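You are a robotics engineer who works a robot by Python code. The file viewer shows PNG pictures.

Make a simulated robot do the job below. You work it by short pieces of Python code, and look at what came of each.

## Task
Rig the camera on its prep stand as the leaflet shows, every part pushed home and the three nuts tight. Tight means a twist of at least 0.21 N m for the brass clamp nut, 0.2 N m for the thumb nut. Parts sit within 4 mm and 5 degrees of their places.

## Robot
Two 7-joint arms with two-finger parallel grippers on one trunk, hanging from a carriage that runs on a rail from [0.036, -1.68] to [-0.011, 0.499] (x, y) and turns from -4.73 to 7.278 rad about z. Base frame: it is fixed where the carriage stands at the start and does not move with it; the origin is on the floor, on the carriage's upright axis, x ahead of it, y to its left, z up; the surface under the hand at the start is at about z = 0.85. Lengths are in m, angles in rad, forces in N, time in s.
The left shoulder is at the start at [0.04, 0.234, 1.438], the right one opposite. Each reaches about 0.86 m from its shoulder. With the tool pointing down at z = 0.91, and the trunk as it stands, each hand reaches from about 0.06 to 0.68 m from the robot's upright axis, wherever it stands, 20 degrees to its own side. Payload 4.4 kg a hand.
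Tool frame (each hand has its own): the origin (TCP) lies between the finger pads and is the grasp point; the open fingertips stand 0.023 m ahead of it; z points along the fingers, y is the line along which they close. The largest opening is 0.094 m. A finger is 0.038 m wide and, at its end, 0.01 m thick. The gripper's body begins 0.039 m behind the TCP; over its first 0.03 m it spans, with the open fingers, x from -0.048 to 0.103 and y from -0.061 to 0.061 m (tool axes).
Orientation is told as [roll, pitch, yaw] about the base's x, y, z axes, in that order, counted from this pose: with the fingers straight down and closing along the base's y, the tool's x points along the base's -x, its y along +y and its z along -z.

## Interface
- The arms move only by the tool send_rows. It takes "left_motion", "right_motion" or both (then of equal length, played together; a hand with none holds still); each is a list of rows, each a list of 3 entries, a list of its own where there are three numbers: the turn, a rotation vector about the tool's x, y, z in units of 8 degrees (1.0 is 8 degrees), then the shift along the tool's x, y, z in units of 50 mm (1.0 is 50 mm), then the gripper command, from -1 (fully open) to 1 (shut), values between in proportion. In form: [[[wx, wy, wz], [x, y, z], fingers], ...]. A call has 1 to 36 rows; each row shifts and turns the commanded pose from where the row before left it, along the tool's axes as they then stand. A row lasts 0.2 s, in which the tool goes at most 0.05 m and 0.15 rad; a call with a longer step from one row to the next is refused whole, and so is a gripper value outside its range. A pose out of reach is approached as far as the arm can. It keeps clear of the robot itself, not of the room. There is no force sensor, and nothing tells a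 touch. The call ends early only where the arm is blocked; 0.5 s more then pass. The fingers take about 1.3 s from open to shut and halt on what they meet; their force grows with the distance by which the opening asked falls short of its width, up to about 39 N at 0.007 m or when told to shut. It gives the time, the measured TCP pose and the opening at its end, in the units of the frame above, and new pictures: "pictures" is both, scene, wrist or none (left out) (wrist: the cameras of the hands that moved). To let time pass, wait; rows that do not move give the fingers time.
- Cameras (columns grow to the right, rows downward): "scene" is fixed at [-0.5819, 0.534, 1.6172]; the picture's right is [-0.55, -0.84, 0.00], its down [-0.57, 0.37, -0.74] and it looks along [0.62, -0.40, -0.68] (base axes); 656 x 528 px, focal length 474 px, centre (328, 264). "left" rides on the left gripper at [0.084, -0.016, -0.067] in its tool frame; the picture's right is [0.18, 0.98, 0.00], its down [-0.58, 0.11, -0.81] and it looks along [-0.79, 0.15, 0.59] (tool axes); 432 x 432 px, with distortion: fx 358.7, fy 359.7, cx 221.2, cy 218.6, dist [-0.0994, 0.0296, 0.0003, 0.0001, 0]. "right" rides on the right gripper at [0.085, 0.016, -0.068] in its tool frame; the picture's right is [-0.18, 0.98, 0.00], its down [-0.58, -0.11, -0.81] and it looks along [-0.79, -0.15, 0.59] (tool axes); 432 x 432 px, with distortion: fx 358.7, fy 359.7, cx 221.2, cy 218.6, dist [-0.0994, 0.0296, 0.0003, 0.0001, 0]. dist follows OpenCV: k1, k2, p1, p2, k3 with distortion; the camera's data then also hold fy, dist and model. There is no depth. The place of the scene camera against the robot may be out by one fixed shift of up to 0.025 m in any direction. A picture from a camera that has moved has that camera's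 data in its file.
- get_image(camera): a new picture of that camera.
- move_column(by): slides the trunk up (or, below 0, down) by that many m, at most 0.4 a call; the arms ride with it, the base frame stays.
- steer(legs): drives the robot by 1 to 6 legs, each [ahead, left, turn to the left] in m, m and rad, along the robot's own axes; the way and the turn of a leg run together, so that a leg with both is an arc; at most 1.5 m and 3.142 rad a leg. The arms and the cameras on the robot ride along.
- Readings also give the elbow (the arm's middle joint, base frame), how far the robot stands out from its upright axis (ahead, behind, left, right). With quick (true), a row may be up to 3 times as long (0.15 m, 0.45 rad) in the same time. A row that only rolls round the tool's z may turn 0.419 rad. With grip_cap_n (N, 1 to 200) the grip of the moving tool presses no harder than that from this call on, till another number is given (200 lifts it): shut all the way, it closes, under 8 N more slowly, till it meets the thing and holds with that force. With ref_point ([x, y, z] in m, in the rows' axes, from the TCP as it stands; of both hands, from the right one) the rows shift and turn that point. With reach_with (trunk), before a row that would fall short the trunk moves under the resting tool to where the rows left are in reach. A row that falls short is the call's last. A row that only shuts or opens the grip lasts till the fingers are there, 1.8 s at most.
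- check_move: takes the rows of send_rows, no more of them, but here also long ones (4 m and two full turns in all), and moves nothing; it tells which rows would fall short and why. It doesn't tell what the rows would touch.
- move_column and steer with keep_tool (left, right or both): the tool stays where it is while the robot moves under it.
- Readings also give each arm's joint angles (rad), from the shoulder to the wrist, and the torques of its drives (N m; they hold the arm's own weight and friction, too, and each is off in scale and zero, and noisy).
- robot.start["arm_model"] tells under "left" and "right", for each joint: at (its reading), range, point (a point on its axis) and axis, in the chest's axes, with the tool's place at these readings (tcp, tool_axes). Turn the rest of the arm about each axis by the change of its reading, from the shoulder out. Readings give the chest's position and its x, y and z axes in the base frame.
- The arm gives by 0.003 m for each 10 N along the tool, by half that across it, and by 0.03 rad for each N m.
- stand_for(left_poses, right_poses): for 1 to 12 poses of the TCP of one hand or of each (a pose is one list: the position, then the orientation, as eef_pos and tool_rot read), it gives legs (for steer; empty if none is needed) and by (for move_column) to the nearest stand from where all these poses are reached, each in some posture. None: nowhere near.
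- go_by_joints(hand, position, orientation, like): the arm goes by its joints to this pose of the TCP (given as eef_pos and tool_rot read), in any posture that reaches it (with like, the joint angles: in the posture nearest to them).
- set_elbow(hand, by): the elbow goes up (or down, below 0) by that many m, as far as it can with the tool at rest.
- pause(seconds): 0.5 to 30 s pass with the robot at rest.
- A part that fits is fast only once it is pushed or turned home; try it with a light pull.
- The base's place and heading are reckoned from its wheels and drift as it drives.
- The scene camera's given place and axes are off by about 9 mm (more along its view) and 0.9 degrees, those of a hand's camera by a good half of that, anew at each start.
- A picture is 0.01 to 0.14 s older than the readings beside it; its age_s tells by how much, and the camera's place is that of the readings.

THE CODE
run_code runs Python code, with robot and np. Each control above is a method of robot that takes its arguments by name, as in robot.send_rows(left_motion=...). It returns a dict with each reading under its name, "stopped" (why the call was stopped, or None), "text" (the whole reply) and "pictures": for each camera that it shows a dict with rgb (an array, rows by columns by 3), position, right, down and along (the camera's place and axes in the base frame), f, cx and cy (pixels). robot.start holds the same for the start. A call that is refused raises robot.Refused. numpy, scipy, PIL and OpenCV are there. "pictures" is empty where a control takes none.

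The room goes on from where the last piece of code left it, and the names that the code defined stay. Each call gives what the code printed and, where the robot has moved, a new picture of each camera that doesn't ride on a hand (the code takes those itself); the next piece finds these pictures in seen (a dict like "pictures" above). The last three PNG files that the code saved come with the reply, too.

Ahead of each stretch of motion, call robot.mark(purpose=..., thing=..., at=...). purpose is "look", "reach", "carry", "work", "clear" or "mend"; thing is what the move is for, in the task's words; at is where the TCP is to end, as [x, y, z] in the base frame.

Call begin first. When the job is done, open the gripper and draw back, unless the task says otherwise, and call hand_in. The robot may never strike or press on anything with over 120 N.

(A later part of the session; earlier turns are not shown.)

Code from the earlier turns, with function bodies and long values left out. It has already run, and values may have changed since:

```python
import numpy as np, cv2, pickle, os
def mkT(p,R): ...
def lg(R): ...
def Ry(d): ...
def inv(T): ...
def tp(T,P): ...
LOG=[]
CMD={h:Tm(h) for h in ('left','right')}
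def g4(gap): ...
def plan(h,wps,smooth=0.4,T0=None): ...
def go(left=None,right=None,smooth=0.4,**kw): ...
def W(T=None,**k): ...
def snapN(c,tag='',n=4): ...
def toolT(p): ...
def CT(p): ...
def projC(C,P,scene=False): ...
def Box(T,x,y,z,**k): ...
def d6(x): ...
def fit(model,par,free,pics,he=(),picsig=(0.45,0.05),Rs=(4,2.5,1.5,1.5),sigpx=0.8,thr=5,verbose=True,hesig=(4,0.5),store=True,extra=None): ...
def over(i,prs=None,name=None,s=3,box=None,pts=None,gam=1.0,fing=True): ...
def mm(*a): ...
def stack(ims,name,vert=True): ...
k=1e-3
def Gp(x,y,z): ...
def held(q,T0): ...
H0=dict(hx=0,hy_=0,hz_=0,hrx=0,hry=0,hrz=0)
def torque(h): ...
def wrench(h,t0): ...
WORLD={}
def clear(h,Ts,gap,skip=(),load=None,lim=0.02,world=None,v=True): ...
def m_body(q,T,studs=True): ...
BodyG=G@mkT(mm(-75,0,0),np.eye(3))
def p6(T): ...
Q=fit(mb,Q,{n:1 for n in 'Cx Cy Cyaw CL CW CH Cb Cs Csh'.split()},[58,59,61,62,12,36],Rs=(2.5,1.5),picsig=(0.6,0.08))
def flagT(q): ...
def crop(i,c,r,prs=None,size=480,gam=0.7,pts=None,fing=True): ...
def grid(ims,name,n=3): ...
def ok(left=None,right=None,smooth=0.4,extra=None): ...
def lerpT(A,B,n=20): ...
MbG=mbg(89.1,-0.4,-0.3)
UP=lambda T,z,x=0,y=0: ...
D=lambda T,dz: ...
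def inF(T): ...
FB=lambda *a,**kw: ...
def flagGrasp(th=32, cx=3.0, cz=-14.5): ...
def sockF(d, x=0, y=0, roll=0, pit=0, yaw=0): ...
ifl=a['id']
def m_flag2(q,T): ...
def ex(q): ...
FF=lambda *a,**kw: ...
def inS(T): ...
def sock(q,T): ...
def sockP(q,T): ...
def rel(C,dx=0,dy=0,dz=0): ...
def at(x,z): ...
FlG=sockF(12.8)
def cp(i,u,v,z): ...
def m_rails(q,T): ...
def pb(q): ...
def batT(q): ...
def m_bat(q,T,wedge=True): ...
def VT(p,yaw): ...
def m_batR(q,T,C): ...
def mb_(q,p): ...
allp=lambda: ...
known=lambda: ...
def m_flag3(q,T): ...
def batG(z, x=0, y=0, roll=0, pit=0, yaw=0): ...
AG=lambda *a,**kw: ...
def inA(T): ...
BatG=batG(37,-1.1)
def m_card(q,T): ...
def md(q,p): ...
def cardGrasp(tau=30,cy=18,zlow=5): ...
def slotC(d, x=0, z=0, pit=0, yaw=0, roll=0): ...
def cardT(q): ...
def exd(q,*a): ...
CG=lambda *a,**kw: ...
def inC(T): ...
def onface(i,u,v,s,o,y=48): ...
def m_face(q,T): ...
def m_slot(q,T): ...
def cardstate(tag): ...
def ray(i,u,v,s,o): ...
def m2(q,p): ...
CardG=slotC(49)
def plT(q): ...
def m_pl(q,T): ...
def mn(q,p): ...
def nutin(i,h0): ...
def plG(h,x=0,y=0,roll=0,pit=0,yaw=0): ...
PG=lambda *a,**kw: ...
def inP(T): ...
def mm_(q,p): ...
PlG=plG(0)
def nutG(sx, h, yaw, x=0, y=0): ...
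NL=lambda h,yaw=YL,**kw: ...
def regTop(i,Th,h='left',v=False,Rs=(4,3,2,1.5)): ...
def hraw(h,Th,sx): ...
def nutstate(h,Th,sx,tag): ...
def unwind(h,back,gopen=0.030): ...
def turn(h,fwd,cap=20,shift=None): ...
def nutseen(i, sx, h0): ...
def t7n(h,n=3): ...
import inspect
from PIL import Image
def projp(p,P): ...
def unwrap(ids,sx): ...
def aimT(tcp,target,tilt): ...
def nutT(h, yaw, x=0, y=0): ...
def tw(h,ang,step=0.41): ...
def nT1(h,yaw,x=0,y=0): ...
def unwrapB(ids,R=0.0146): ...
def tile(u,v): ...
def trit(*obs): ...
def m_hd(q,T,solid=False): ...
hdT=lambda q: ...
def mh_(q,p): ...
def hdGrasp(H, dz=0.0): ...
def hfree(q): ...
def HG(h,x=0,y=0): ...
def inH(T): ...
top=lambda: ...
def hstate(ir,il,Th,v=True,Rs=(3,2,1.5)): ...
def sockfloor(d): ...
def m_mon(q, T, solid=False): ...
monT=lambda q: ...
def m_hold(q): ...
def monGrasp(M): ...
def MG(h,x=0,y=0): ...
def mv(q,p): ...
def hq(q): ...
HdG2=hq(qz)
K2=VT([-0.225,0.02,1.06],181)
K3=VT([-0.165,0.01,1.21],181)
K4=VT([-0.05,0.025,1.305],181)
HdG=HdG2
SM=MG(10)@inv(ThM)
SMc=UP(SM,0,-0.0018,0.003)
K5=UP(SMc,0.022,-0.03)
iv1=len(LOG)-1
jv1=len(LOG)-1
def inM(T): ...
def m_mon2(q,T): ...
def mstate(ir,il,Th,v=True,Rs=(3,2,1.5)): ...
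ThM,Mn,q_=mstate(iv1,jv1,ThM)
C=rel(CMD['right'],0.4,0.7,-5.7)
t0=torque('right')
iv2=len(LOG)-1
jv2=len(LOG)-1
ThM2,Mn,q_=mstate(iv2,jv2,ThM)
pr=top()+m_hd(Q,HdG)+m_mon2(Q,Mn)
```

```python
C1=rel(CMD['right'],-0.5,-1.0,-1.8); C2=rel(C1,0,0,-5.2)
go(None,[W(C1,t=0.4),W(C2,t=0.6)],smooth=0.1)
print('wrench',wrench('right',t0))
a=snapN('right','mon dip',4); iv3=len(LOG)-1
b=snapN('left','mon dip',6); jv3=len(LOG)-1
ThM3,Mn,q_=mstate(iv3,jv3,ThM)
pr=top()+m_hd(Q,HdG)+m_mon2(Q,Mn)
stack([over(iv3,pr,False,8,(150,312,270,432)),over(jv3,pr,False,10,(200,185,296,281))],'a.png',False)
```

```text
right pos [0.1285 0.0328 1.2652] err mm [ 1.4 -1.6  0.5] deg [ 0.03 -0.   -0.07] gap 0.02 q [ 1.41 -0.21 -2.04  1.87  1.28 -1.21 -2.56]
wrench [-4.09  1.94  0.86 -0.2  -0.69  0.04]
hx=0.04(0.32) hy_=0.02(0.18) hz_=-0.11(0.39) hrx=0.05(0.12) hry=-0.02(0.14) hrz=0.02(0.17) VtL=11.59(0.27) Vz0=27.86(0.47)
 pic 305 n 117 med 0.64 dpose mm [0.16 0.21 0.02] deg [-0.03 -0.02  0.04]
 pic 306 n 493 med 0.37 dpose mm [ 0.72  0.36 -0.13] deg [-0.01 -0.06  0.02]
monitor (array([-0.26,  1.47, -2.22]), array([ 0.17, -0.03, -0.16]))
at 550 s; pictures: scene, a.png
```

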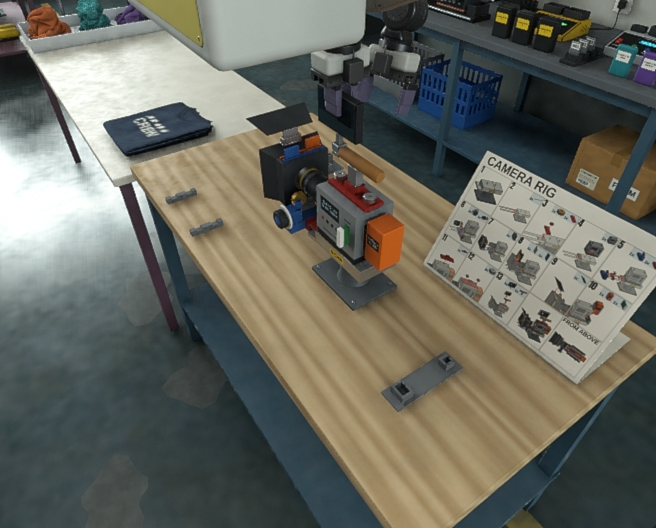

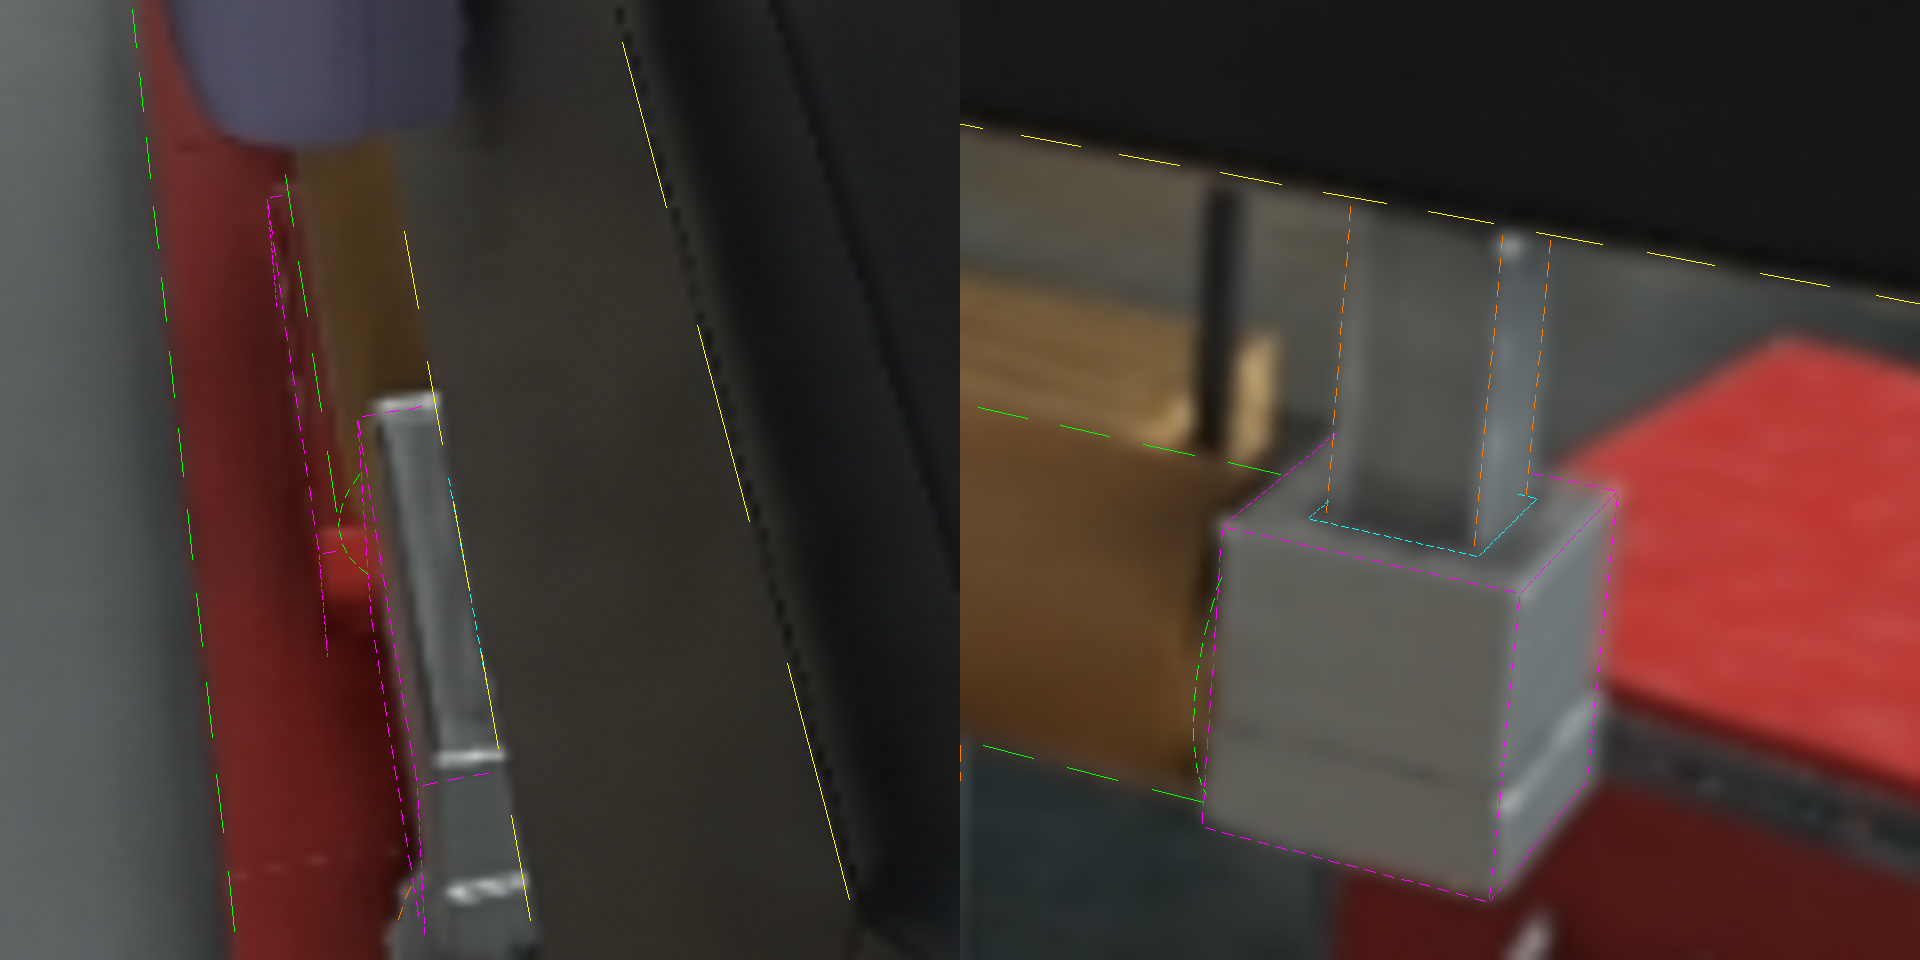

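```python
robot.mark(purpose='work',thing='monitor',at=[float(x) for x in (MG(-16)@inv(ThM))[:3,3]])
go(None,[W(rel(CMD['right'],0.1,-0.3,-6),t=0.4)],smooth=0.1)
w_=wrench('right',t0); print('wrench',w_)
if w_[2]>-8:
    go(None,[W(rel(CMD['right'],0,0,-11.5),v=0.02)],smooth=0.2)
    print('wrench',wrench('right',t0))
a=snapN('right','mon in',4); iv4=len(LOG)-1
b=snapN('left','mon in',6); jv4=len(LOG)-1
ThM4,Mn,q_=mstate(iv4,jv4,ThM,Rs=(5,3,2,1.5))
pr=top()+m_hd(Q,HdG)+m_mon2(Q,Mn)
stack([over(iv4,pr,False,8,(150,312,270,432)),over(jv4,pr,False,5,(150,150,342,342))],'a.png',False)
```

```text
right pos [0.1294 0.0308 1.259 ] err mm [ 2.2 -3.3  0.3] deg [ 0.48  0.07 -0.07] gap 0.02 q [ 1.4  -0.21 -2.05  1.86  1.28 -1.2  -2.58]
wrench [-1.51  1.52 -3.3  -0.9  -0.55 -0.11]
right pos [0.1297 0.031  1.2536] err mm [ 2.5 -3.1  6.4] deg [ 0.07  0.4  -0.12] gap 0.02 q [ 1.39 -0.22 -2.06  1.84  1.26 -1.2  -2.57]
wrench [ -3.89   3.09 -14.31  -0.64  -1.67  -0.08]
hx=0.01(0.33) hy_=0.03(0.16) hz_=-0.28(0.36) hrx=0.04(0.12) hry=-0.04(0.15) hrz=0.02(0.16) VtL=11.51(0.37) Vz0=27.81(0.47)
 pic 307 n 111 med 0.24 dpose mm [ 0.7  -0.12 -0.96] deg [ 0.04 -0.03 -0.01]
 pic 308 n 466 med 0.36 dpose mm [ 0.62  0.28 -0.21] deg [-0.   -0.06  0.02]
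monitor (array([  0.48,   0.  , -15.85]), array([ 0.24,  0.41, -0.24]))
at 552 s; pictures: scene, a.png
```

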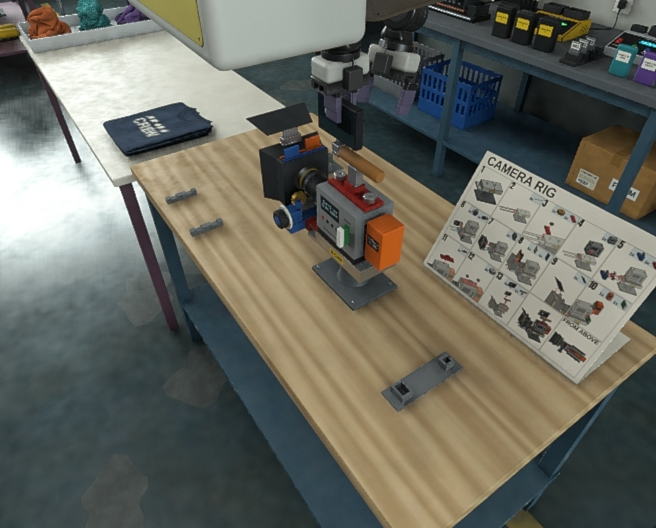

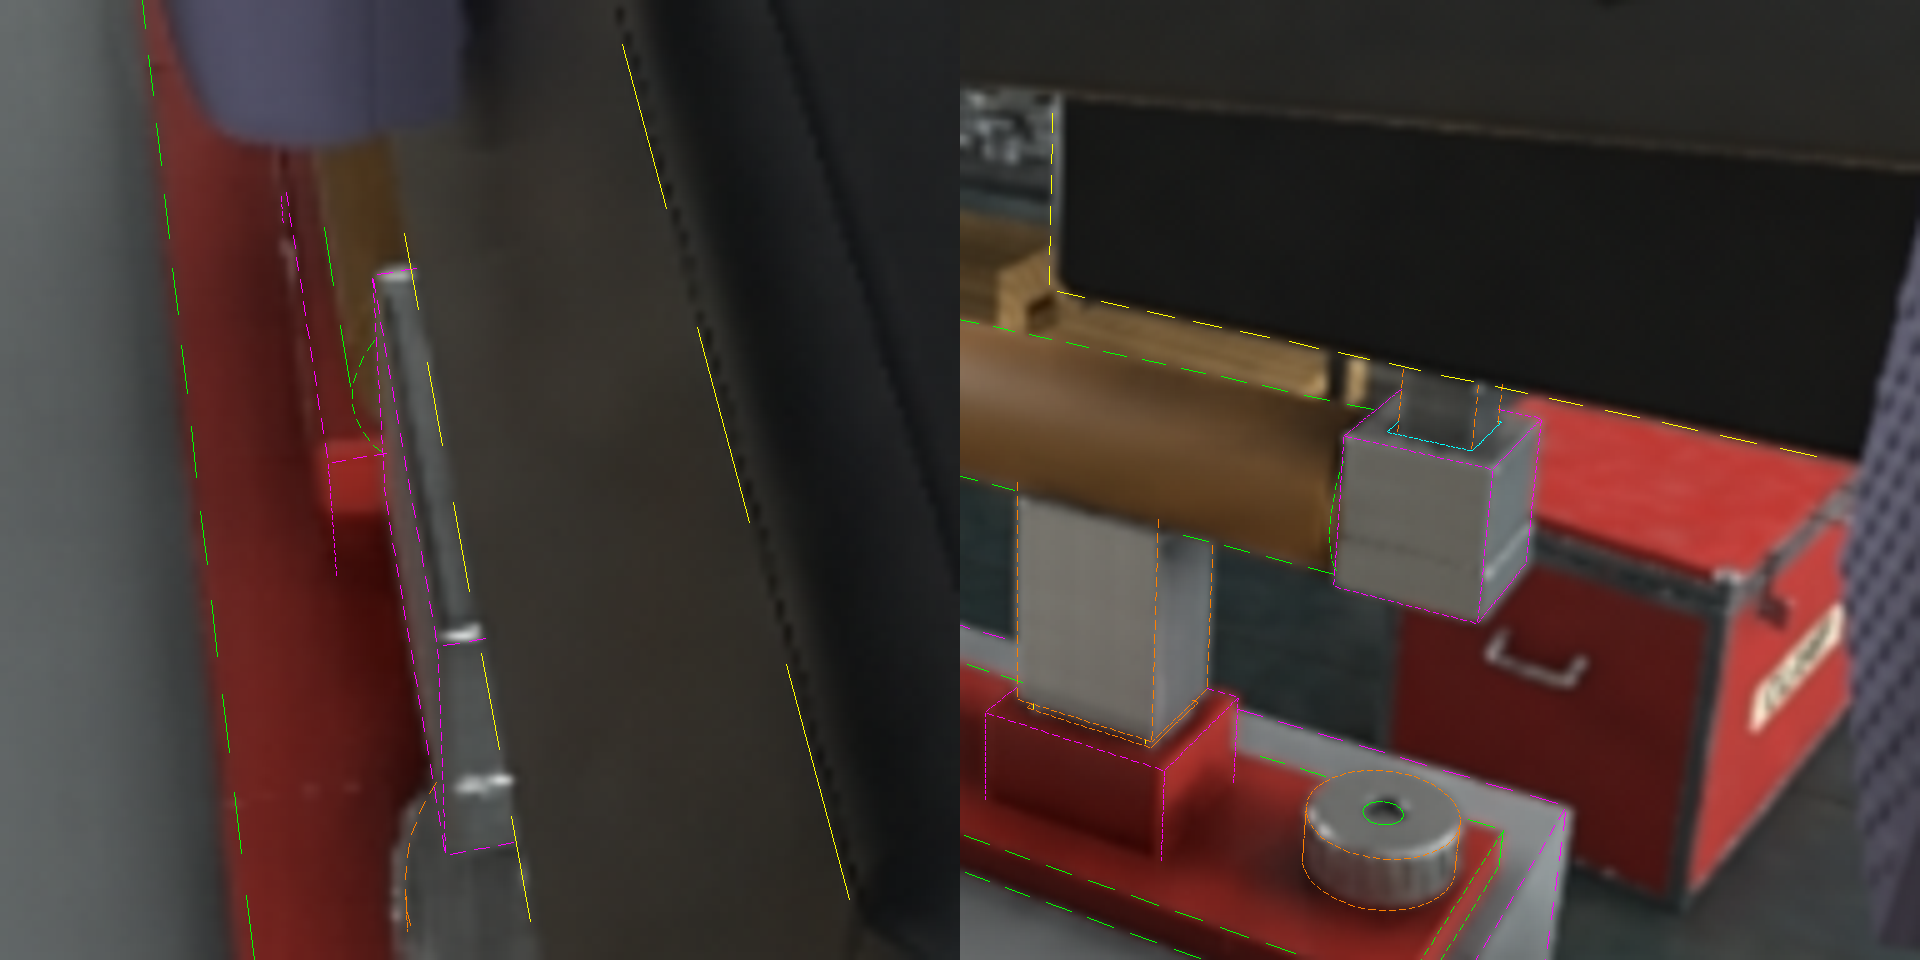

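```python
MonG=Mn.copy(); WORLD['monitor']=m_mon2(Q,MonG)
Cr=rel(CMD['right'],0,0,5.0)
R1=UP(Cr,0.048); R2=VT([0.03,0.02,1.325],181); R3=VT([-0.08,0.0,1.29],181)
wr=[W(R1,v=0.12),W(R2),W(R3)]
PL3=aimT([0.30,-0.15,1.17],[0.27,0.035],15)
wl=[W(PL3,v=0.12)]
print(ok(wl,wr))
clear('right',[t for t,g in plan('right',wr,0.4)],0.046,lim=0.04); clear('left',[t for t,g in plan('left',wl,0.4)],0.09,lim=0.1)
print(p6(FlG),p6(MbG))
X=inv(toolT(LOG[jv4]))@CT(LOG[jv4]); print(431-projC(PL3@X,np.array([FlG[:3,3],tp(FlG,mm(0,0,60)),MbG[:3,3],Gp(17,0,10)])))
```

```text
(True, 'every row is in reach')
  clear: fin+/monitor 9.5, tip+/monitor 9.5, tip-/monitor 16.1, fin-/monitor 16.2, rail/monitor 28.6, xbox/monitor 34.5
  clear: tip-/flag 78.3, fin-/flag 85.8, tip-/monitor 91.6, tip-/matte 92.4, xbox/monitor 94.6, fin-/monitor 97.9
[0.3284330224272071, 0.035818189635492624, 1.1280096083770124, -3.141592653589793, 0.0, -3.1198791026597394] [0.2383542616898442, 0.033861952425714464, 0.9310548749205451, -3.141592653589793, 0.0, -3.1198791026597394]
[[314.7211 198.7972]
 [325.3129 124.8885]
 [204.1794 356.1119]
 [144.6046 311.238 ]]
at 552 s; pictures: scene
```

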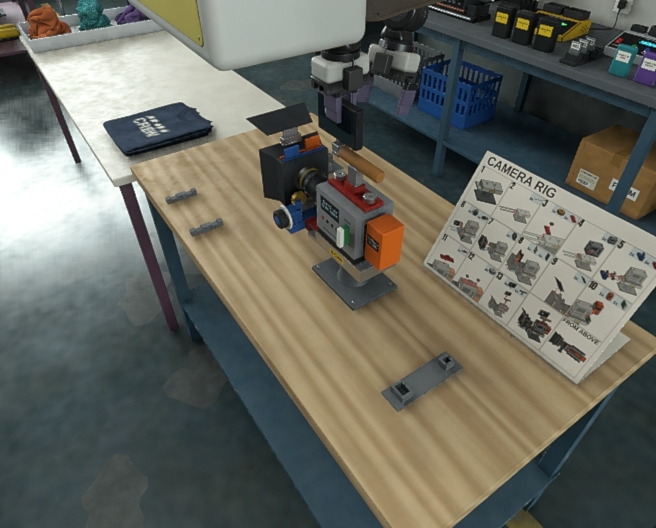

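```python
robot.mark(purpose='clear',thing='monitor',at=[float(x) for x in R3[:3,3]])
go(None,[W(Cr,t=0.4),W(g=g4(0.046),t=0.6)],smooth=0.1)
go(None,wr)
b=snapN('left','mon done',8); jd=len(LOG)-1
sc=snapN('scene','all done',10); isd=len(LOG)-1
def fr(T,q,p_): return T@d6([q[p_+n] for n in('x','y','z','rx','ry','rz')])
q0={p_+n:0 for p_ in 'hm' for n in('x','y','z','rx','ry','rz')}
fre={p_+n:s_ for p_ in 'hm' for n,s_ in dict(x=.6,y=.4,z=1,rx=1.5,ry=2,rz=1.5).items()}
qd=fit(lambda q,p:m_hd(Q,fr(HdG,q,'h'))+m_mon2(Q,fr(MG(-16),q,'m'))+top(),q0,fre,[jd],Rs=(4,3,2,1.5),picsig=(0.9,0.1))
print('handle',inH(fr(HdG,qd,'h')),'monitor',inM(fr(MG(-16),qd,'m')))
pr=m_hd(Q,fr(HdG,qd,'h'))+m_mon2(Q,fr(MG(-16),qd,'m'))+top()
stack([over(jd,pr,False,3,(56,112,376,432)),crop(isd,[0.15,0.03,1.06],0.24,None,size=960,gam=0.7)],'a.png',False)
```

```text
right pos [0.1302 0.0318 1.2517] err mm [ 3.  -2.3 -0.5] deg [-0.26 -0.01 -0.12] gap 0.0461 q [ 1.39 -0.22 -2.07  1.85  1.25 -1.2  -2.57]
right pos [-0.0781 -0.0014  1.292 ] err mm [ 1.9 -1.4  2. ] deg [-0.34  0.05  0.24] gap 0.0461 q [ 1.57  0.35 -2.19  2.33  1.11 -1.14 -2.65]
hx=0.08(0.33) hy=-0.14(0.35) hz=-0.01(0.40) hrx=-0.05(0.63) hry=-0.09(0.19) hrz=-0.01(0.39) mx=0.27(0.40) my=0.11(0.39) mz=-0.43(0.44) mrx=-1.44(1.10) mry=-0.76(0.48) mrz=-1.80(1.02)
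 pic 309 n 943 med 0.49 dpose mm [ 0.76  0.28 -0.19] deg [-0.04 -0.03  0.05]
handle (array([  0.23,  -0.51, -16.62]), array([ 0.1 , -0.22, -0.12])) monitor (array([  0.31,   0.15, -16.43]), array([-1.44, -0.76, -1.8 ]))
at 556 s; pictures: scene, a.png
```

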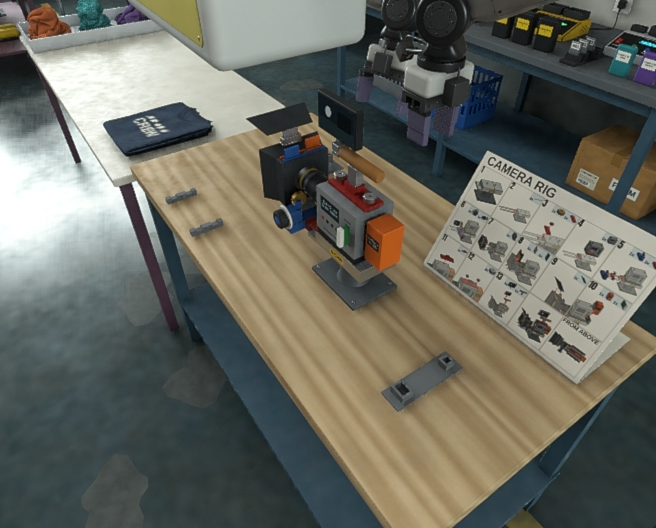

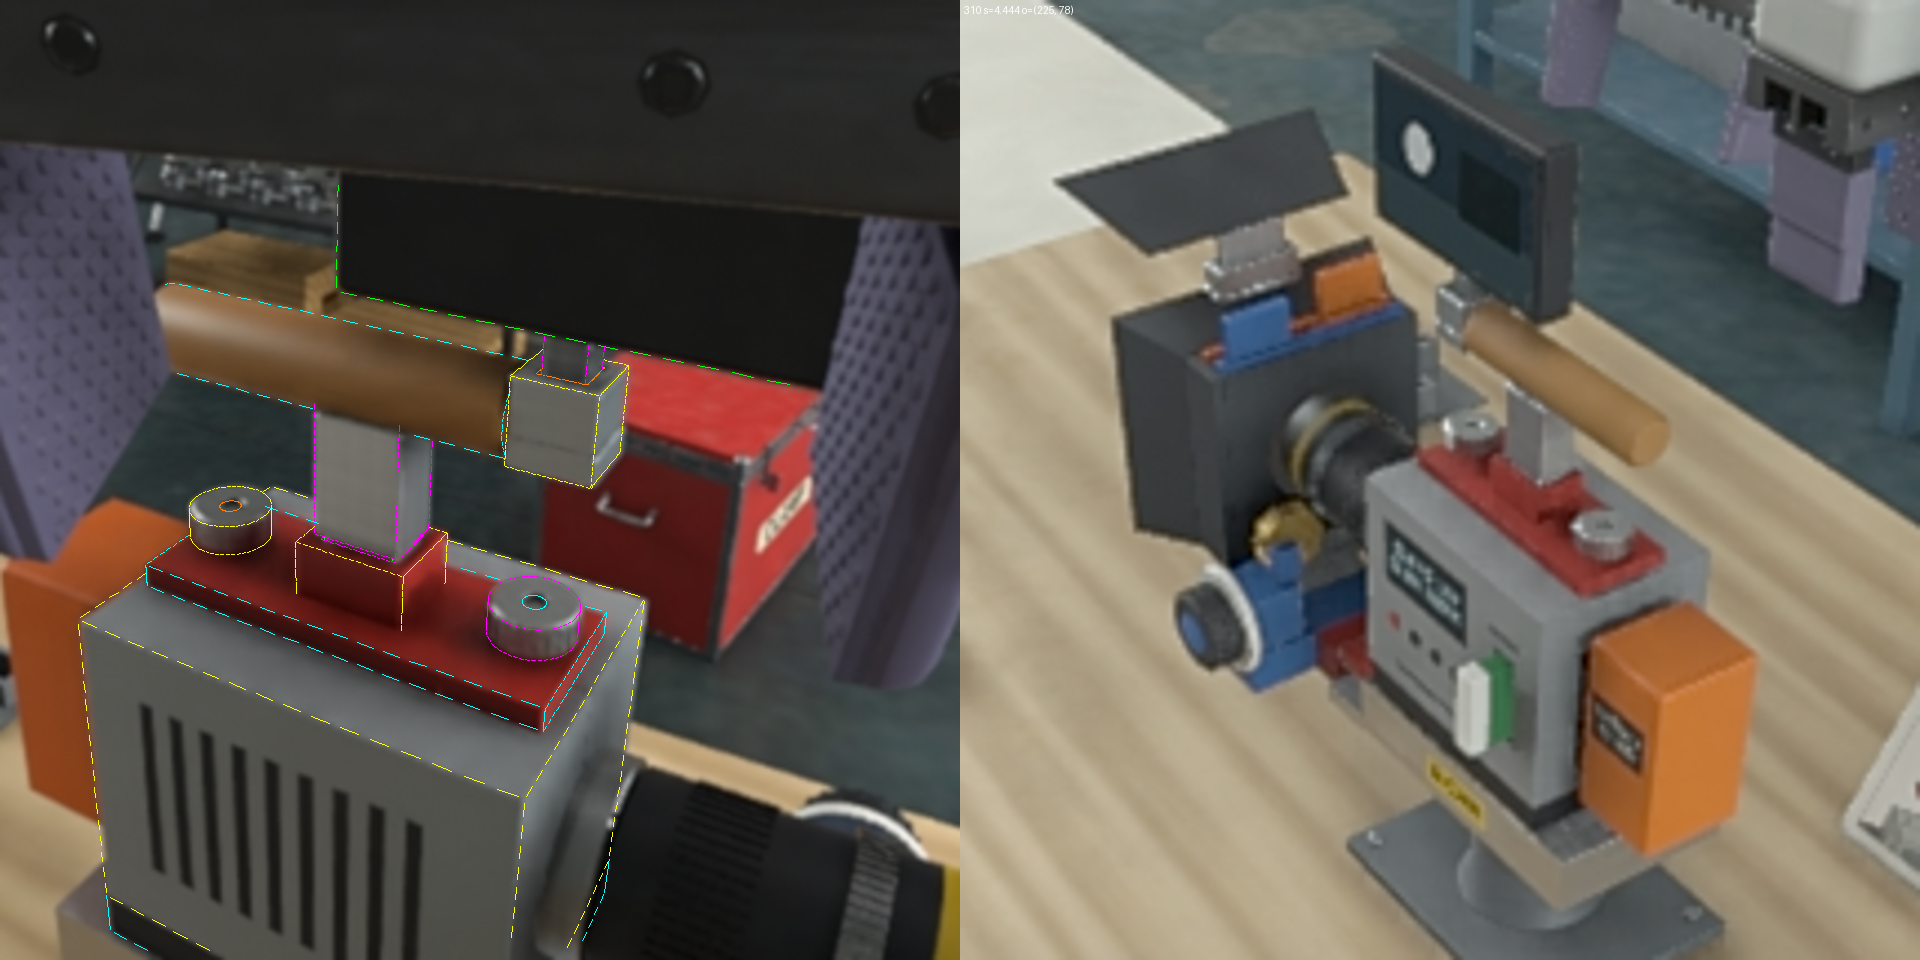

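```python
I=Image.fromarray(LOG[10]['rgb'].astype(np.uint8)).rotate(180)
I.crop((431-350,431-175,431-60,431-35)).resize((1740,840),Image.LANCZOS).save('b.png')
```

```text
at 556 s; pictures: b.png
```

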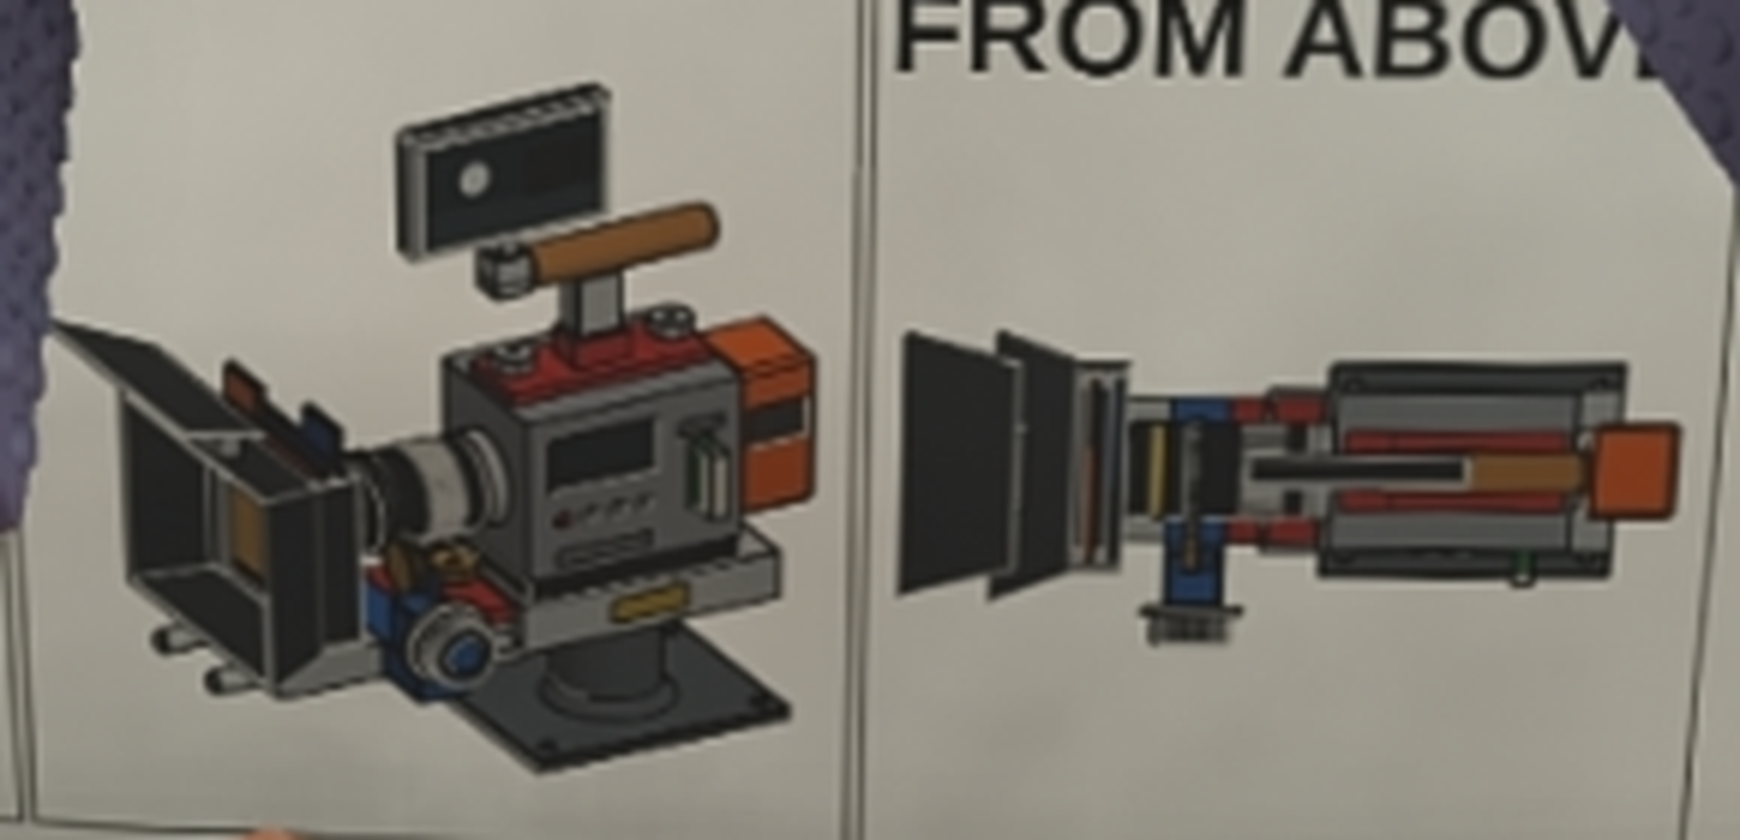

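```python
HdF=fr(HdG,qd,'h')
base=lambda: known()+m_bat(Q,BatG)+m_card(Q,CardG)+m_pl(Q,PlG)+m_hd(Q,HdF)+WORLD['nut1']+WORLD['nut2']
FlRoot=FlG@mkT(mm(0,0,-Q['LL']),np.eye(3))
def flq(q): return fr(FlRoot,q,'f')@inv(FlRoot)@FlG
q0={p_+n:0 for p_ in 'fm' for n in('x','y','z','rx','ry','rz')}
fre={p_+n:s_ for p_ in 'fm' for n,s_ in dict(x=.4,y=.4,z=1,rx=3,ry=4,rz=3).items()}
qs=fit(lambda q,p:base()+m_mon2(Q,fr(MG(-16),q,'m'))+m_flag2(Q,flq(q)),q0,fre,[isd,jd],Rs=(3,2,1.5,1.2),picsig=(0.9,0.1))
pr=allp()+m_bat(Q,BatG)+m_card(Q,CardG)+m_pl(Q,PlG)+m_hd(Q,HdF)+WORLD['nut1']+WORLD['nut2']+m_mon2(Q,MG(-16))
crop(isd,[0.17,0.03,1.06],0.235,pr,size=1700,gam=0.7).save('a.png')
```

```text
fx=0.00(0.39) fy=0.02(0.37) fz=-0.08(0.52) frx=-0.48(0.58) fry=4.15(0.74) frz=-0.66(1.08) mx=0.05(0.29) my=-0.08(0.38) mz=-0.07(0.22) mrx=-0.37(0.43) mry=-0.42(0.30) mrz=-1.38(0.44)
 pic 310 n 2290 med 0.33 dpose mm [ 1.71  3.42 -1.46] deg [-0.15  0.01 -0.15]
 pic 309 n 912 med 0.39 dpose mm [ 0.72  0.99 -0.6 ] deg [-0.07  0.05  0.12]
at 556 s; pictures: a.png
```

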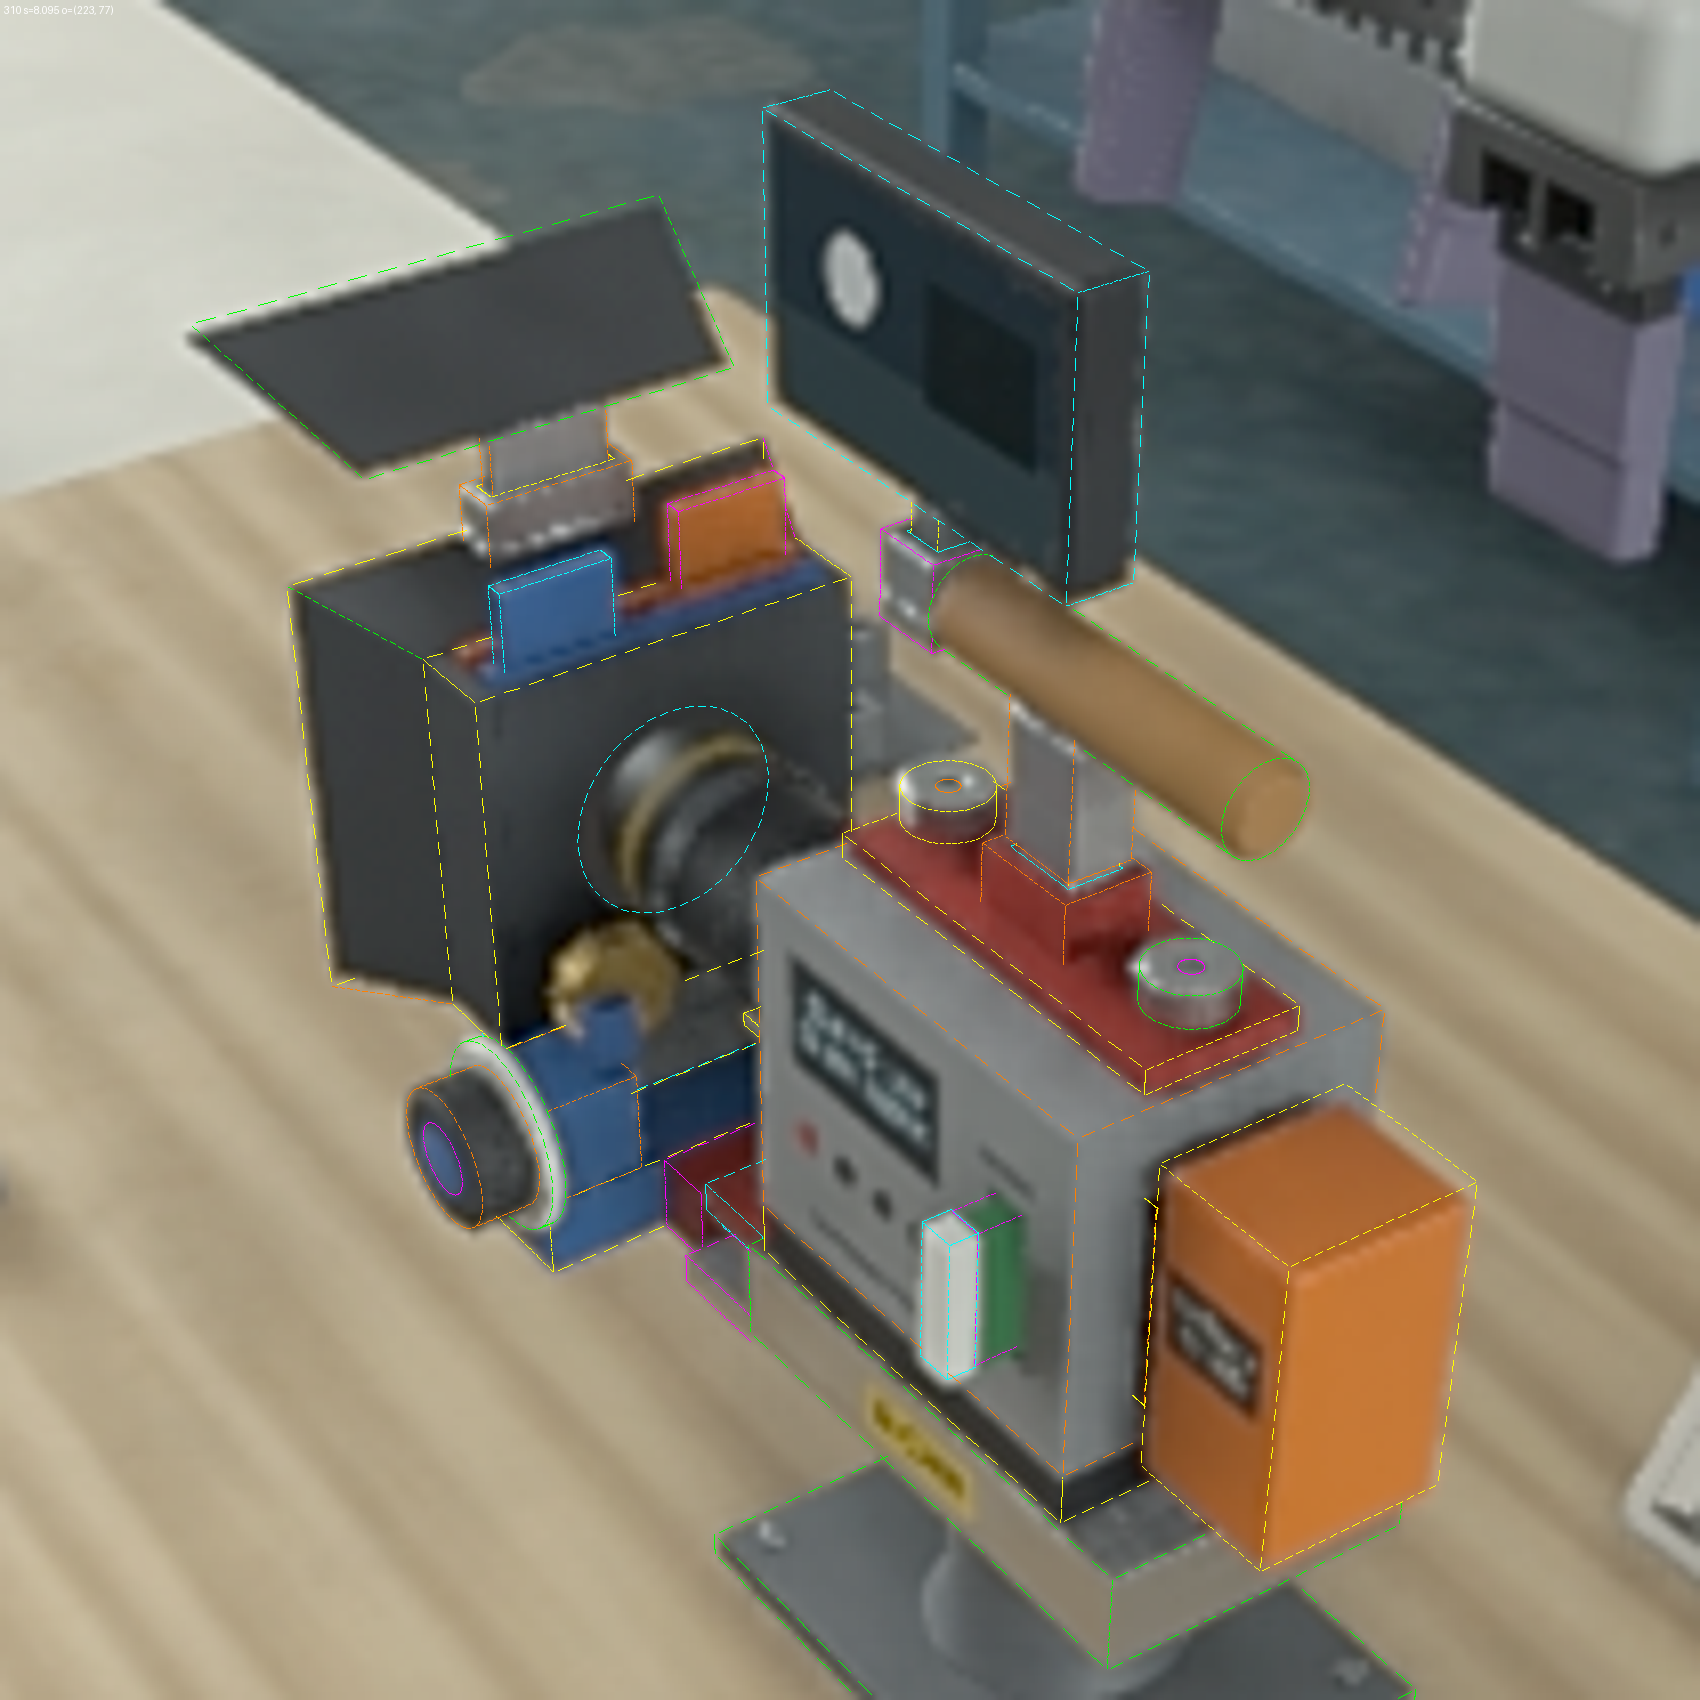

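```python
Xc=inv(toolT(LOG[jv4]))@CT(LOG[jv4])
Tp=FlG@mkT([0,0,0],Ry(-Q['La']))
pts=np.array([FlG[:3,3],tp(FlG,mm(0,0,-31))]+[tp(Tp,mm(Q['Lp1'],s*Q['Lw1'],Q['Lpz'])) for s in(-1,1)]+[tp(Tp,mm(Q['Lp0'],s*Q['Lw0'],Q['Lpz'])) for s in(-1,1)])
for tcp,tg,tl in (([0.34,-0.13,1.15],[0.365,0.035],28),([0.34,-0.14,1.16],[0.37,0.035],25)):
    PL3=aimT(tcp,tg,tl); print(np.round((PL3@Xc)[:3,3],3)); print(np.round(431-projC(PL3@Xc,pts)).tolist())
    wl=[W(lerpT(CMD['left'],PL3,2)[0]@mkT([0,0,-0.02],np.eye(3))),W(PL3,v=0.15)]
    print(ok(wl,None)); clear('left',[t for t,g in plan('left',wl,0.4)],0.09,lim=0.1)
```

```text
[ 0.343 -0.25   1.175]
[[196.0, 216.0], [193.0, 254.0], [297.0, 204.0], [260.0, 184.0], [182.0, 231.0], [192.0, 206.0]]
(True, 'every row is in reach')
  clear: tip-/flag 64.2, tip+/flag 70.1, tip+/matte 73.9, fin-/flag 77.4, tip+/orange 81.9, fin+/flag 85.0, tip-/matte 87.9, tip+/blue 89.5, fin+/matte 94.6
[ 0.34  -0.259  1.191]
[[193.0, 215.0], [191.0, 250.0], [289.0, 209.0], [254.0, 180.0], [180.0, 234.0], [188.0, 202.0]]
(True, 'every row is in reach')
  clear: tip-/flag 74.9, tip+/flag 80.6, tip+/matte 85.7, fin-/flag 88.8, tip+/orange 93.9, tip-/monitor 95.2, fin+/flag 96.0, xbox/monitor 96.7, tip-/matte 99.7
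at 556 s; pictures: scene
```

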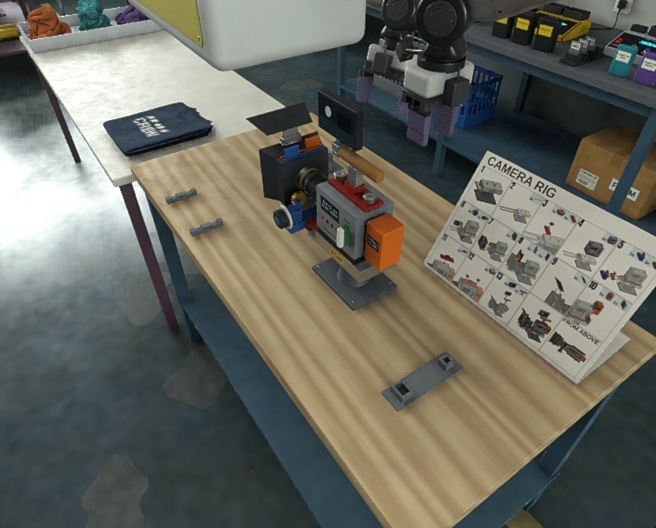

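```python
PL3=aimT([0.335,-0.158,1.155],[0.365,0.035],29)
wl=[W(lerpT(CMD['left'],PL3,2)[0]@mkT([0,0,-0.015],np.eye(3))),W(PL3,v=0.15)]
print(ok(wl,None))
robot.mark(purpose='look',thing='top flag',at=[float(x) for x in PL3[:3,3]])
go(wl,None)
b=snapN('left','flag side',10); jf=len(LOG)-1
pr=allp()+m_mon2(Q,MG(-16))
stack([over(jf,pr,False,3,(56,112,376,432)),over(jf,[],False,6,(150,165,310,325),gam=0.7)],'a.png',False)
```

```text
(True, 'every row is in reach')
left pos [ 0.3328 -0.1579  1.1578] err mm [-2.2  0.1  2.8] deg [0.04 0.3  0.08] gap 0.0907 q [ 1.15  0.77 -1.89  1.35  1.62 -1.36 -2.7 ]
at 558 s; pictures: scene, a.png
```

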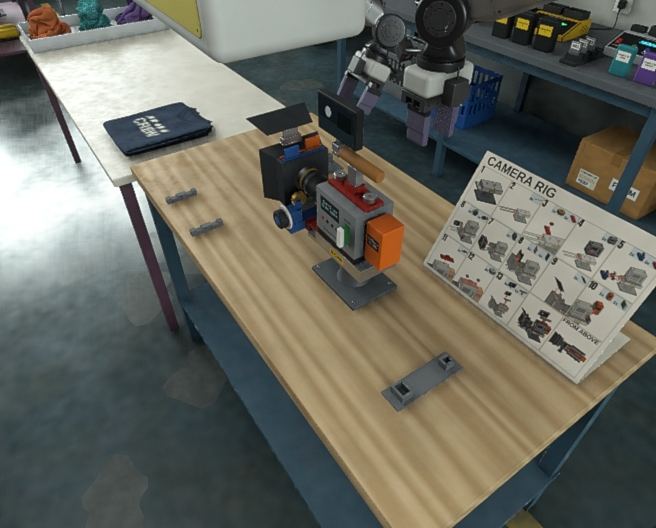

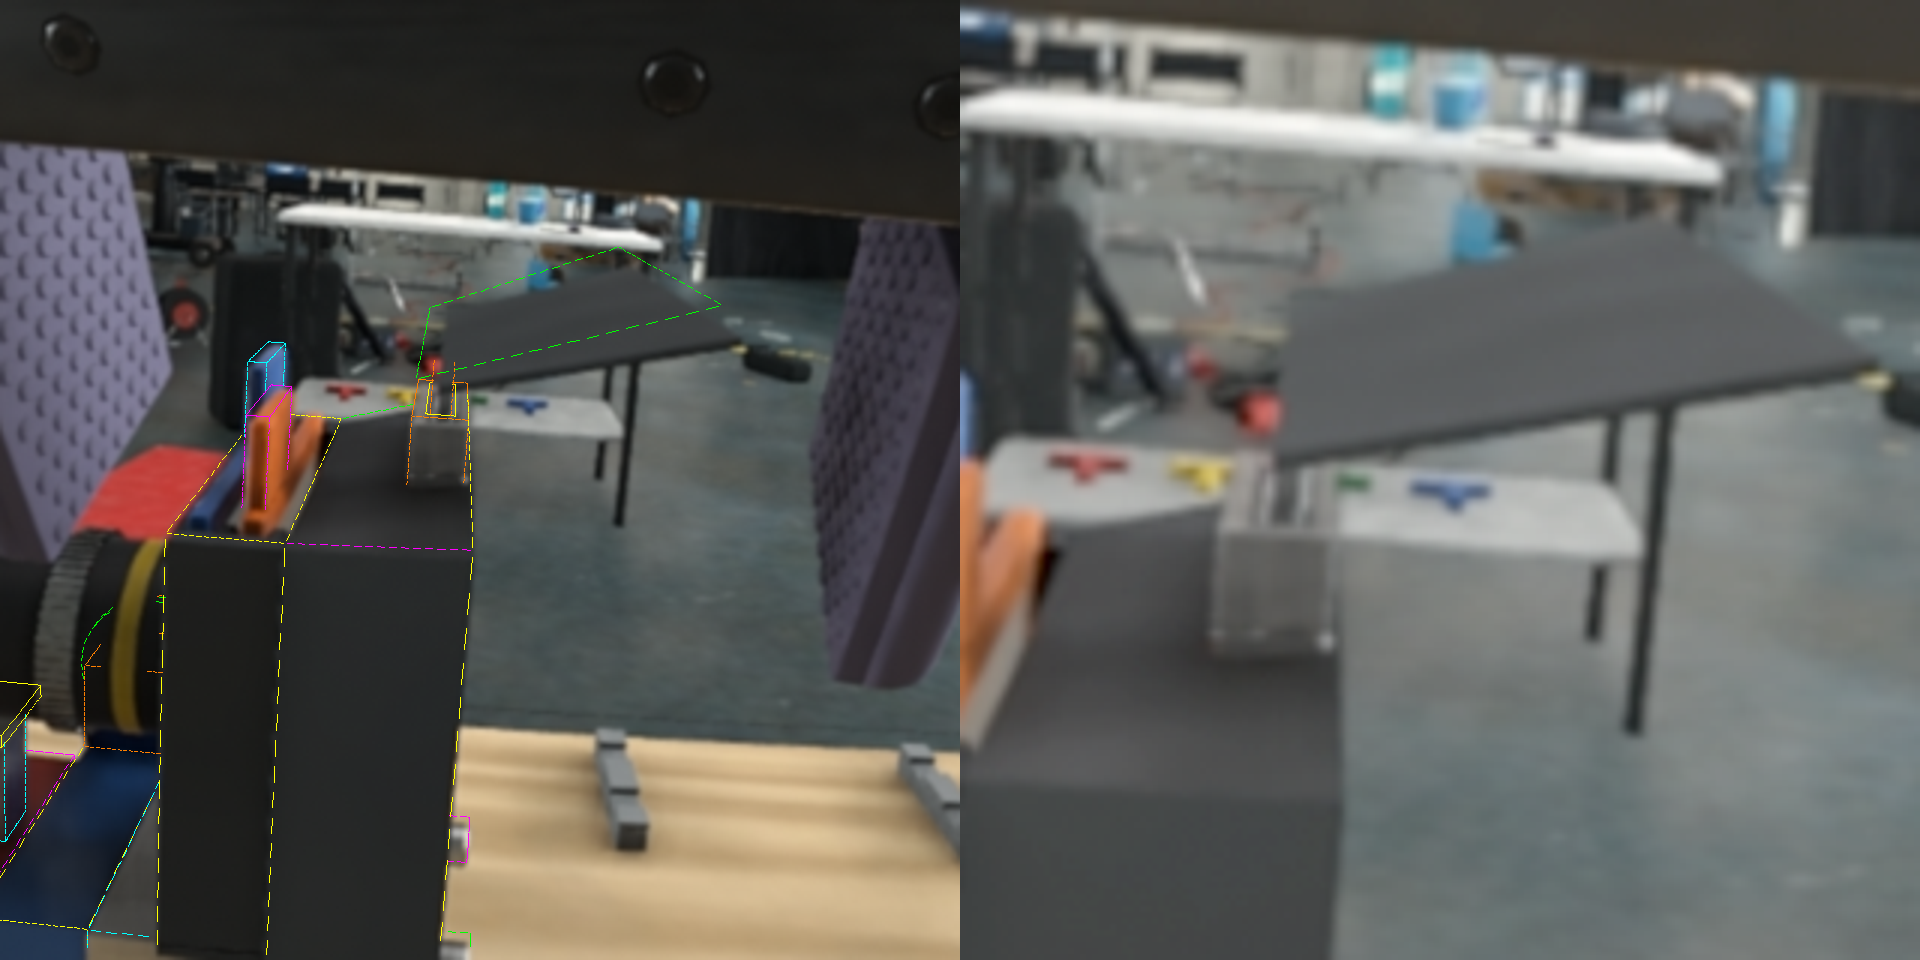

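```python
print([(i,p['cam'],p['tag']) for i,p in enumerate(LOG) if 163<i<188], ifl)
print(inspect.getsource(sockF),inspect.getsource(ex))
Lt_=flagT(Q); cc=tp(Lt_,mm(20,0,0))
grid([crop(i,cc,0.075,None,size=640,gam=0.55) for i in (62,64,133,135,ifl)]+[crop(171,tp(MbG,mm(120,0,205)),0.075,None,size=640,gam=0.55)],'a.png',3)
grid([crop(i,tp(MbG,mm(115,0,200)),0.065,None,size=640,gam=0.55) for i in (173,175,177,179,181,183)],'b.png',3)
```

```text
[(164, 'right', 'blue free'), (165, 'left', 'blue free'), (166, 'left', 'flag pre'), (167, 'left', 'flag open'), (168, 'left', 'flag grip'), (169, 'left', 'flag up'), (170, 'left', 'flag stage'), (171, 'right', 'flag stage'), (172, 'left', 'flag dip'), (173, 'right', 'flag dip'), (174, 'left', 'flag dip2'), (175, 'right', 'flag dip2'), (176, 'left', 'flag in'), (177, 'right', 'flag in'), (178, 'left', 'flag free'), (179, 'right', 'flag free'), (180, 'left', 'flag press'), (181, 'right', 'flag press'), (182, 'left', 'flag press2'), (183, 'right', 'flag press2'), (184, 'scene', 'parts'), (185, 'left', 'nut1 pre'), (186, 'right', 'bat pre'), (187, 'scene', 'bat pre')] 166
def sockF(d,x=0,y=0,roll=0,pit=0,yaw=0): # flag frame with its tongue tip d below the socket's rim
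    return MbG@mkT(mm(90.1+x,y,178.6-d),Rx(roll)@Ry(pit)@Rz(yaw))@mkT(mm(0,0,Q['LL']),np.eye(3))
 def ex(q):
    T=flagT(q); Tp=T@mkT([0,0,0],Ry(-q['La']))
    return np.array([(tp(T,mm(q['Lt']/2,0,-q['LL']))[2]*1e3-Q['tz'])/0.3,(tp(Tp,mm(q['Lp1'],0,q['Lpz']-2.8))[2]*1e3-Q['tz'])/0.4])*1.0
at 558 s; pictures: a.png, b.png
```

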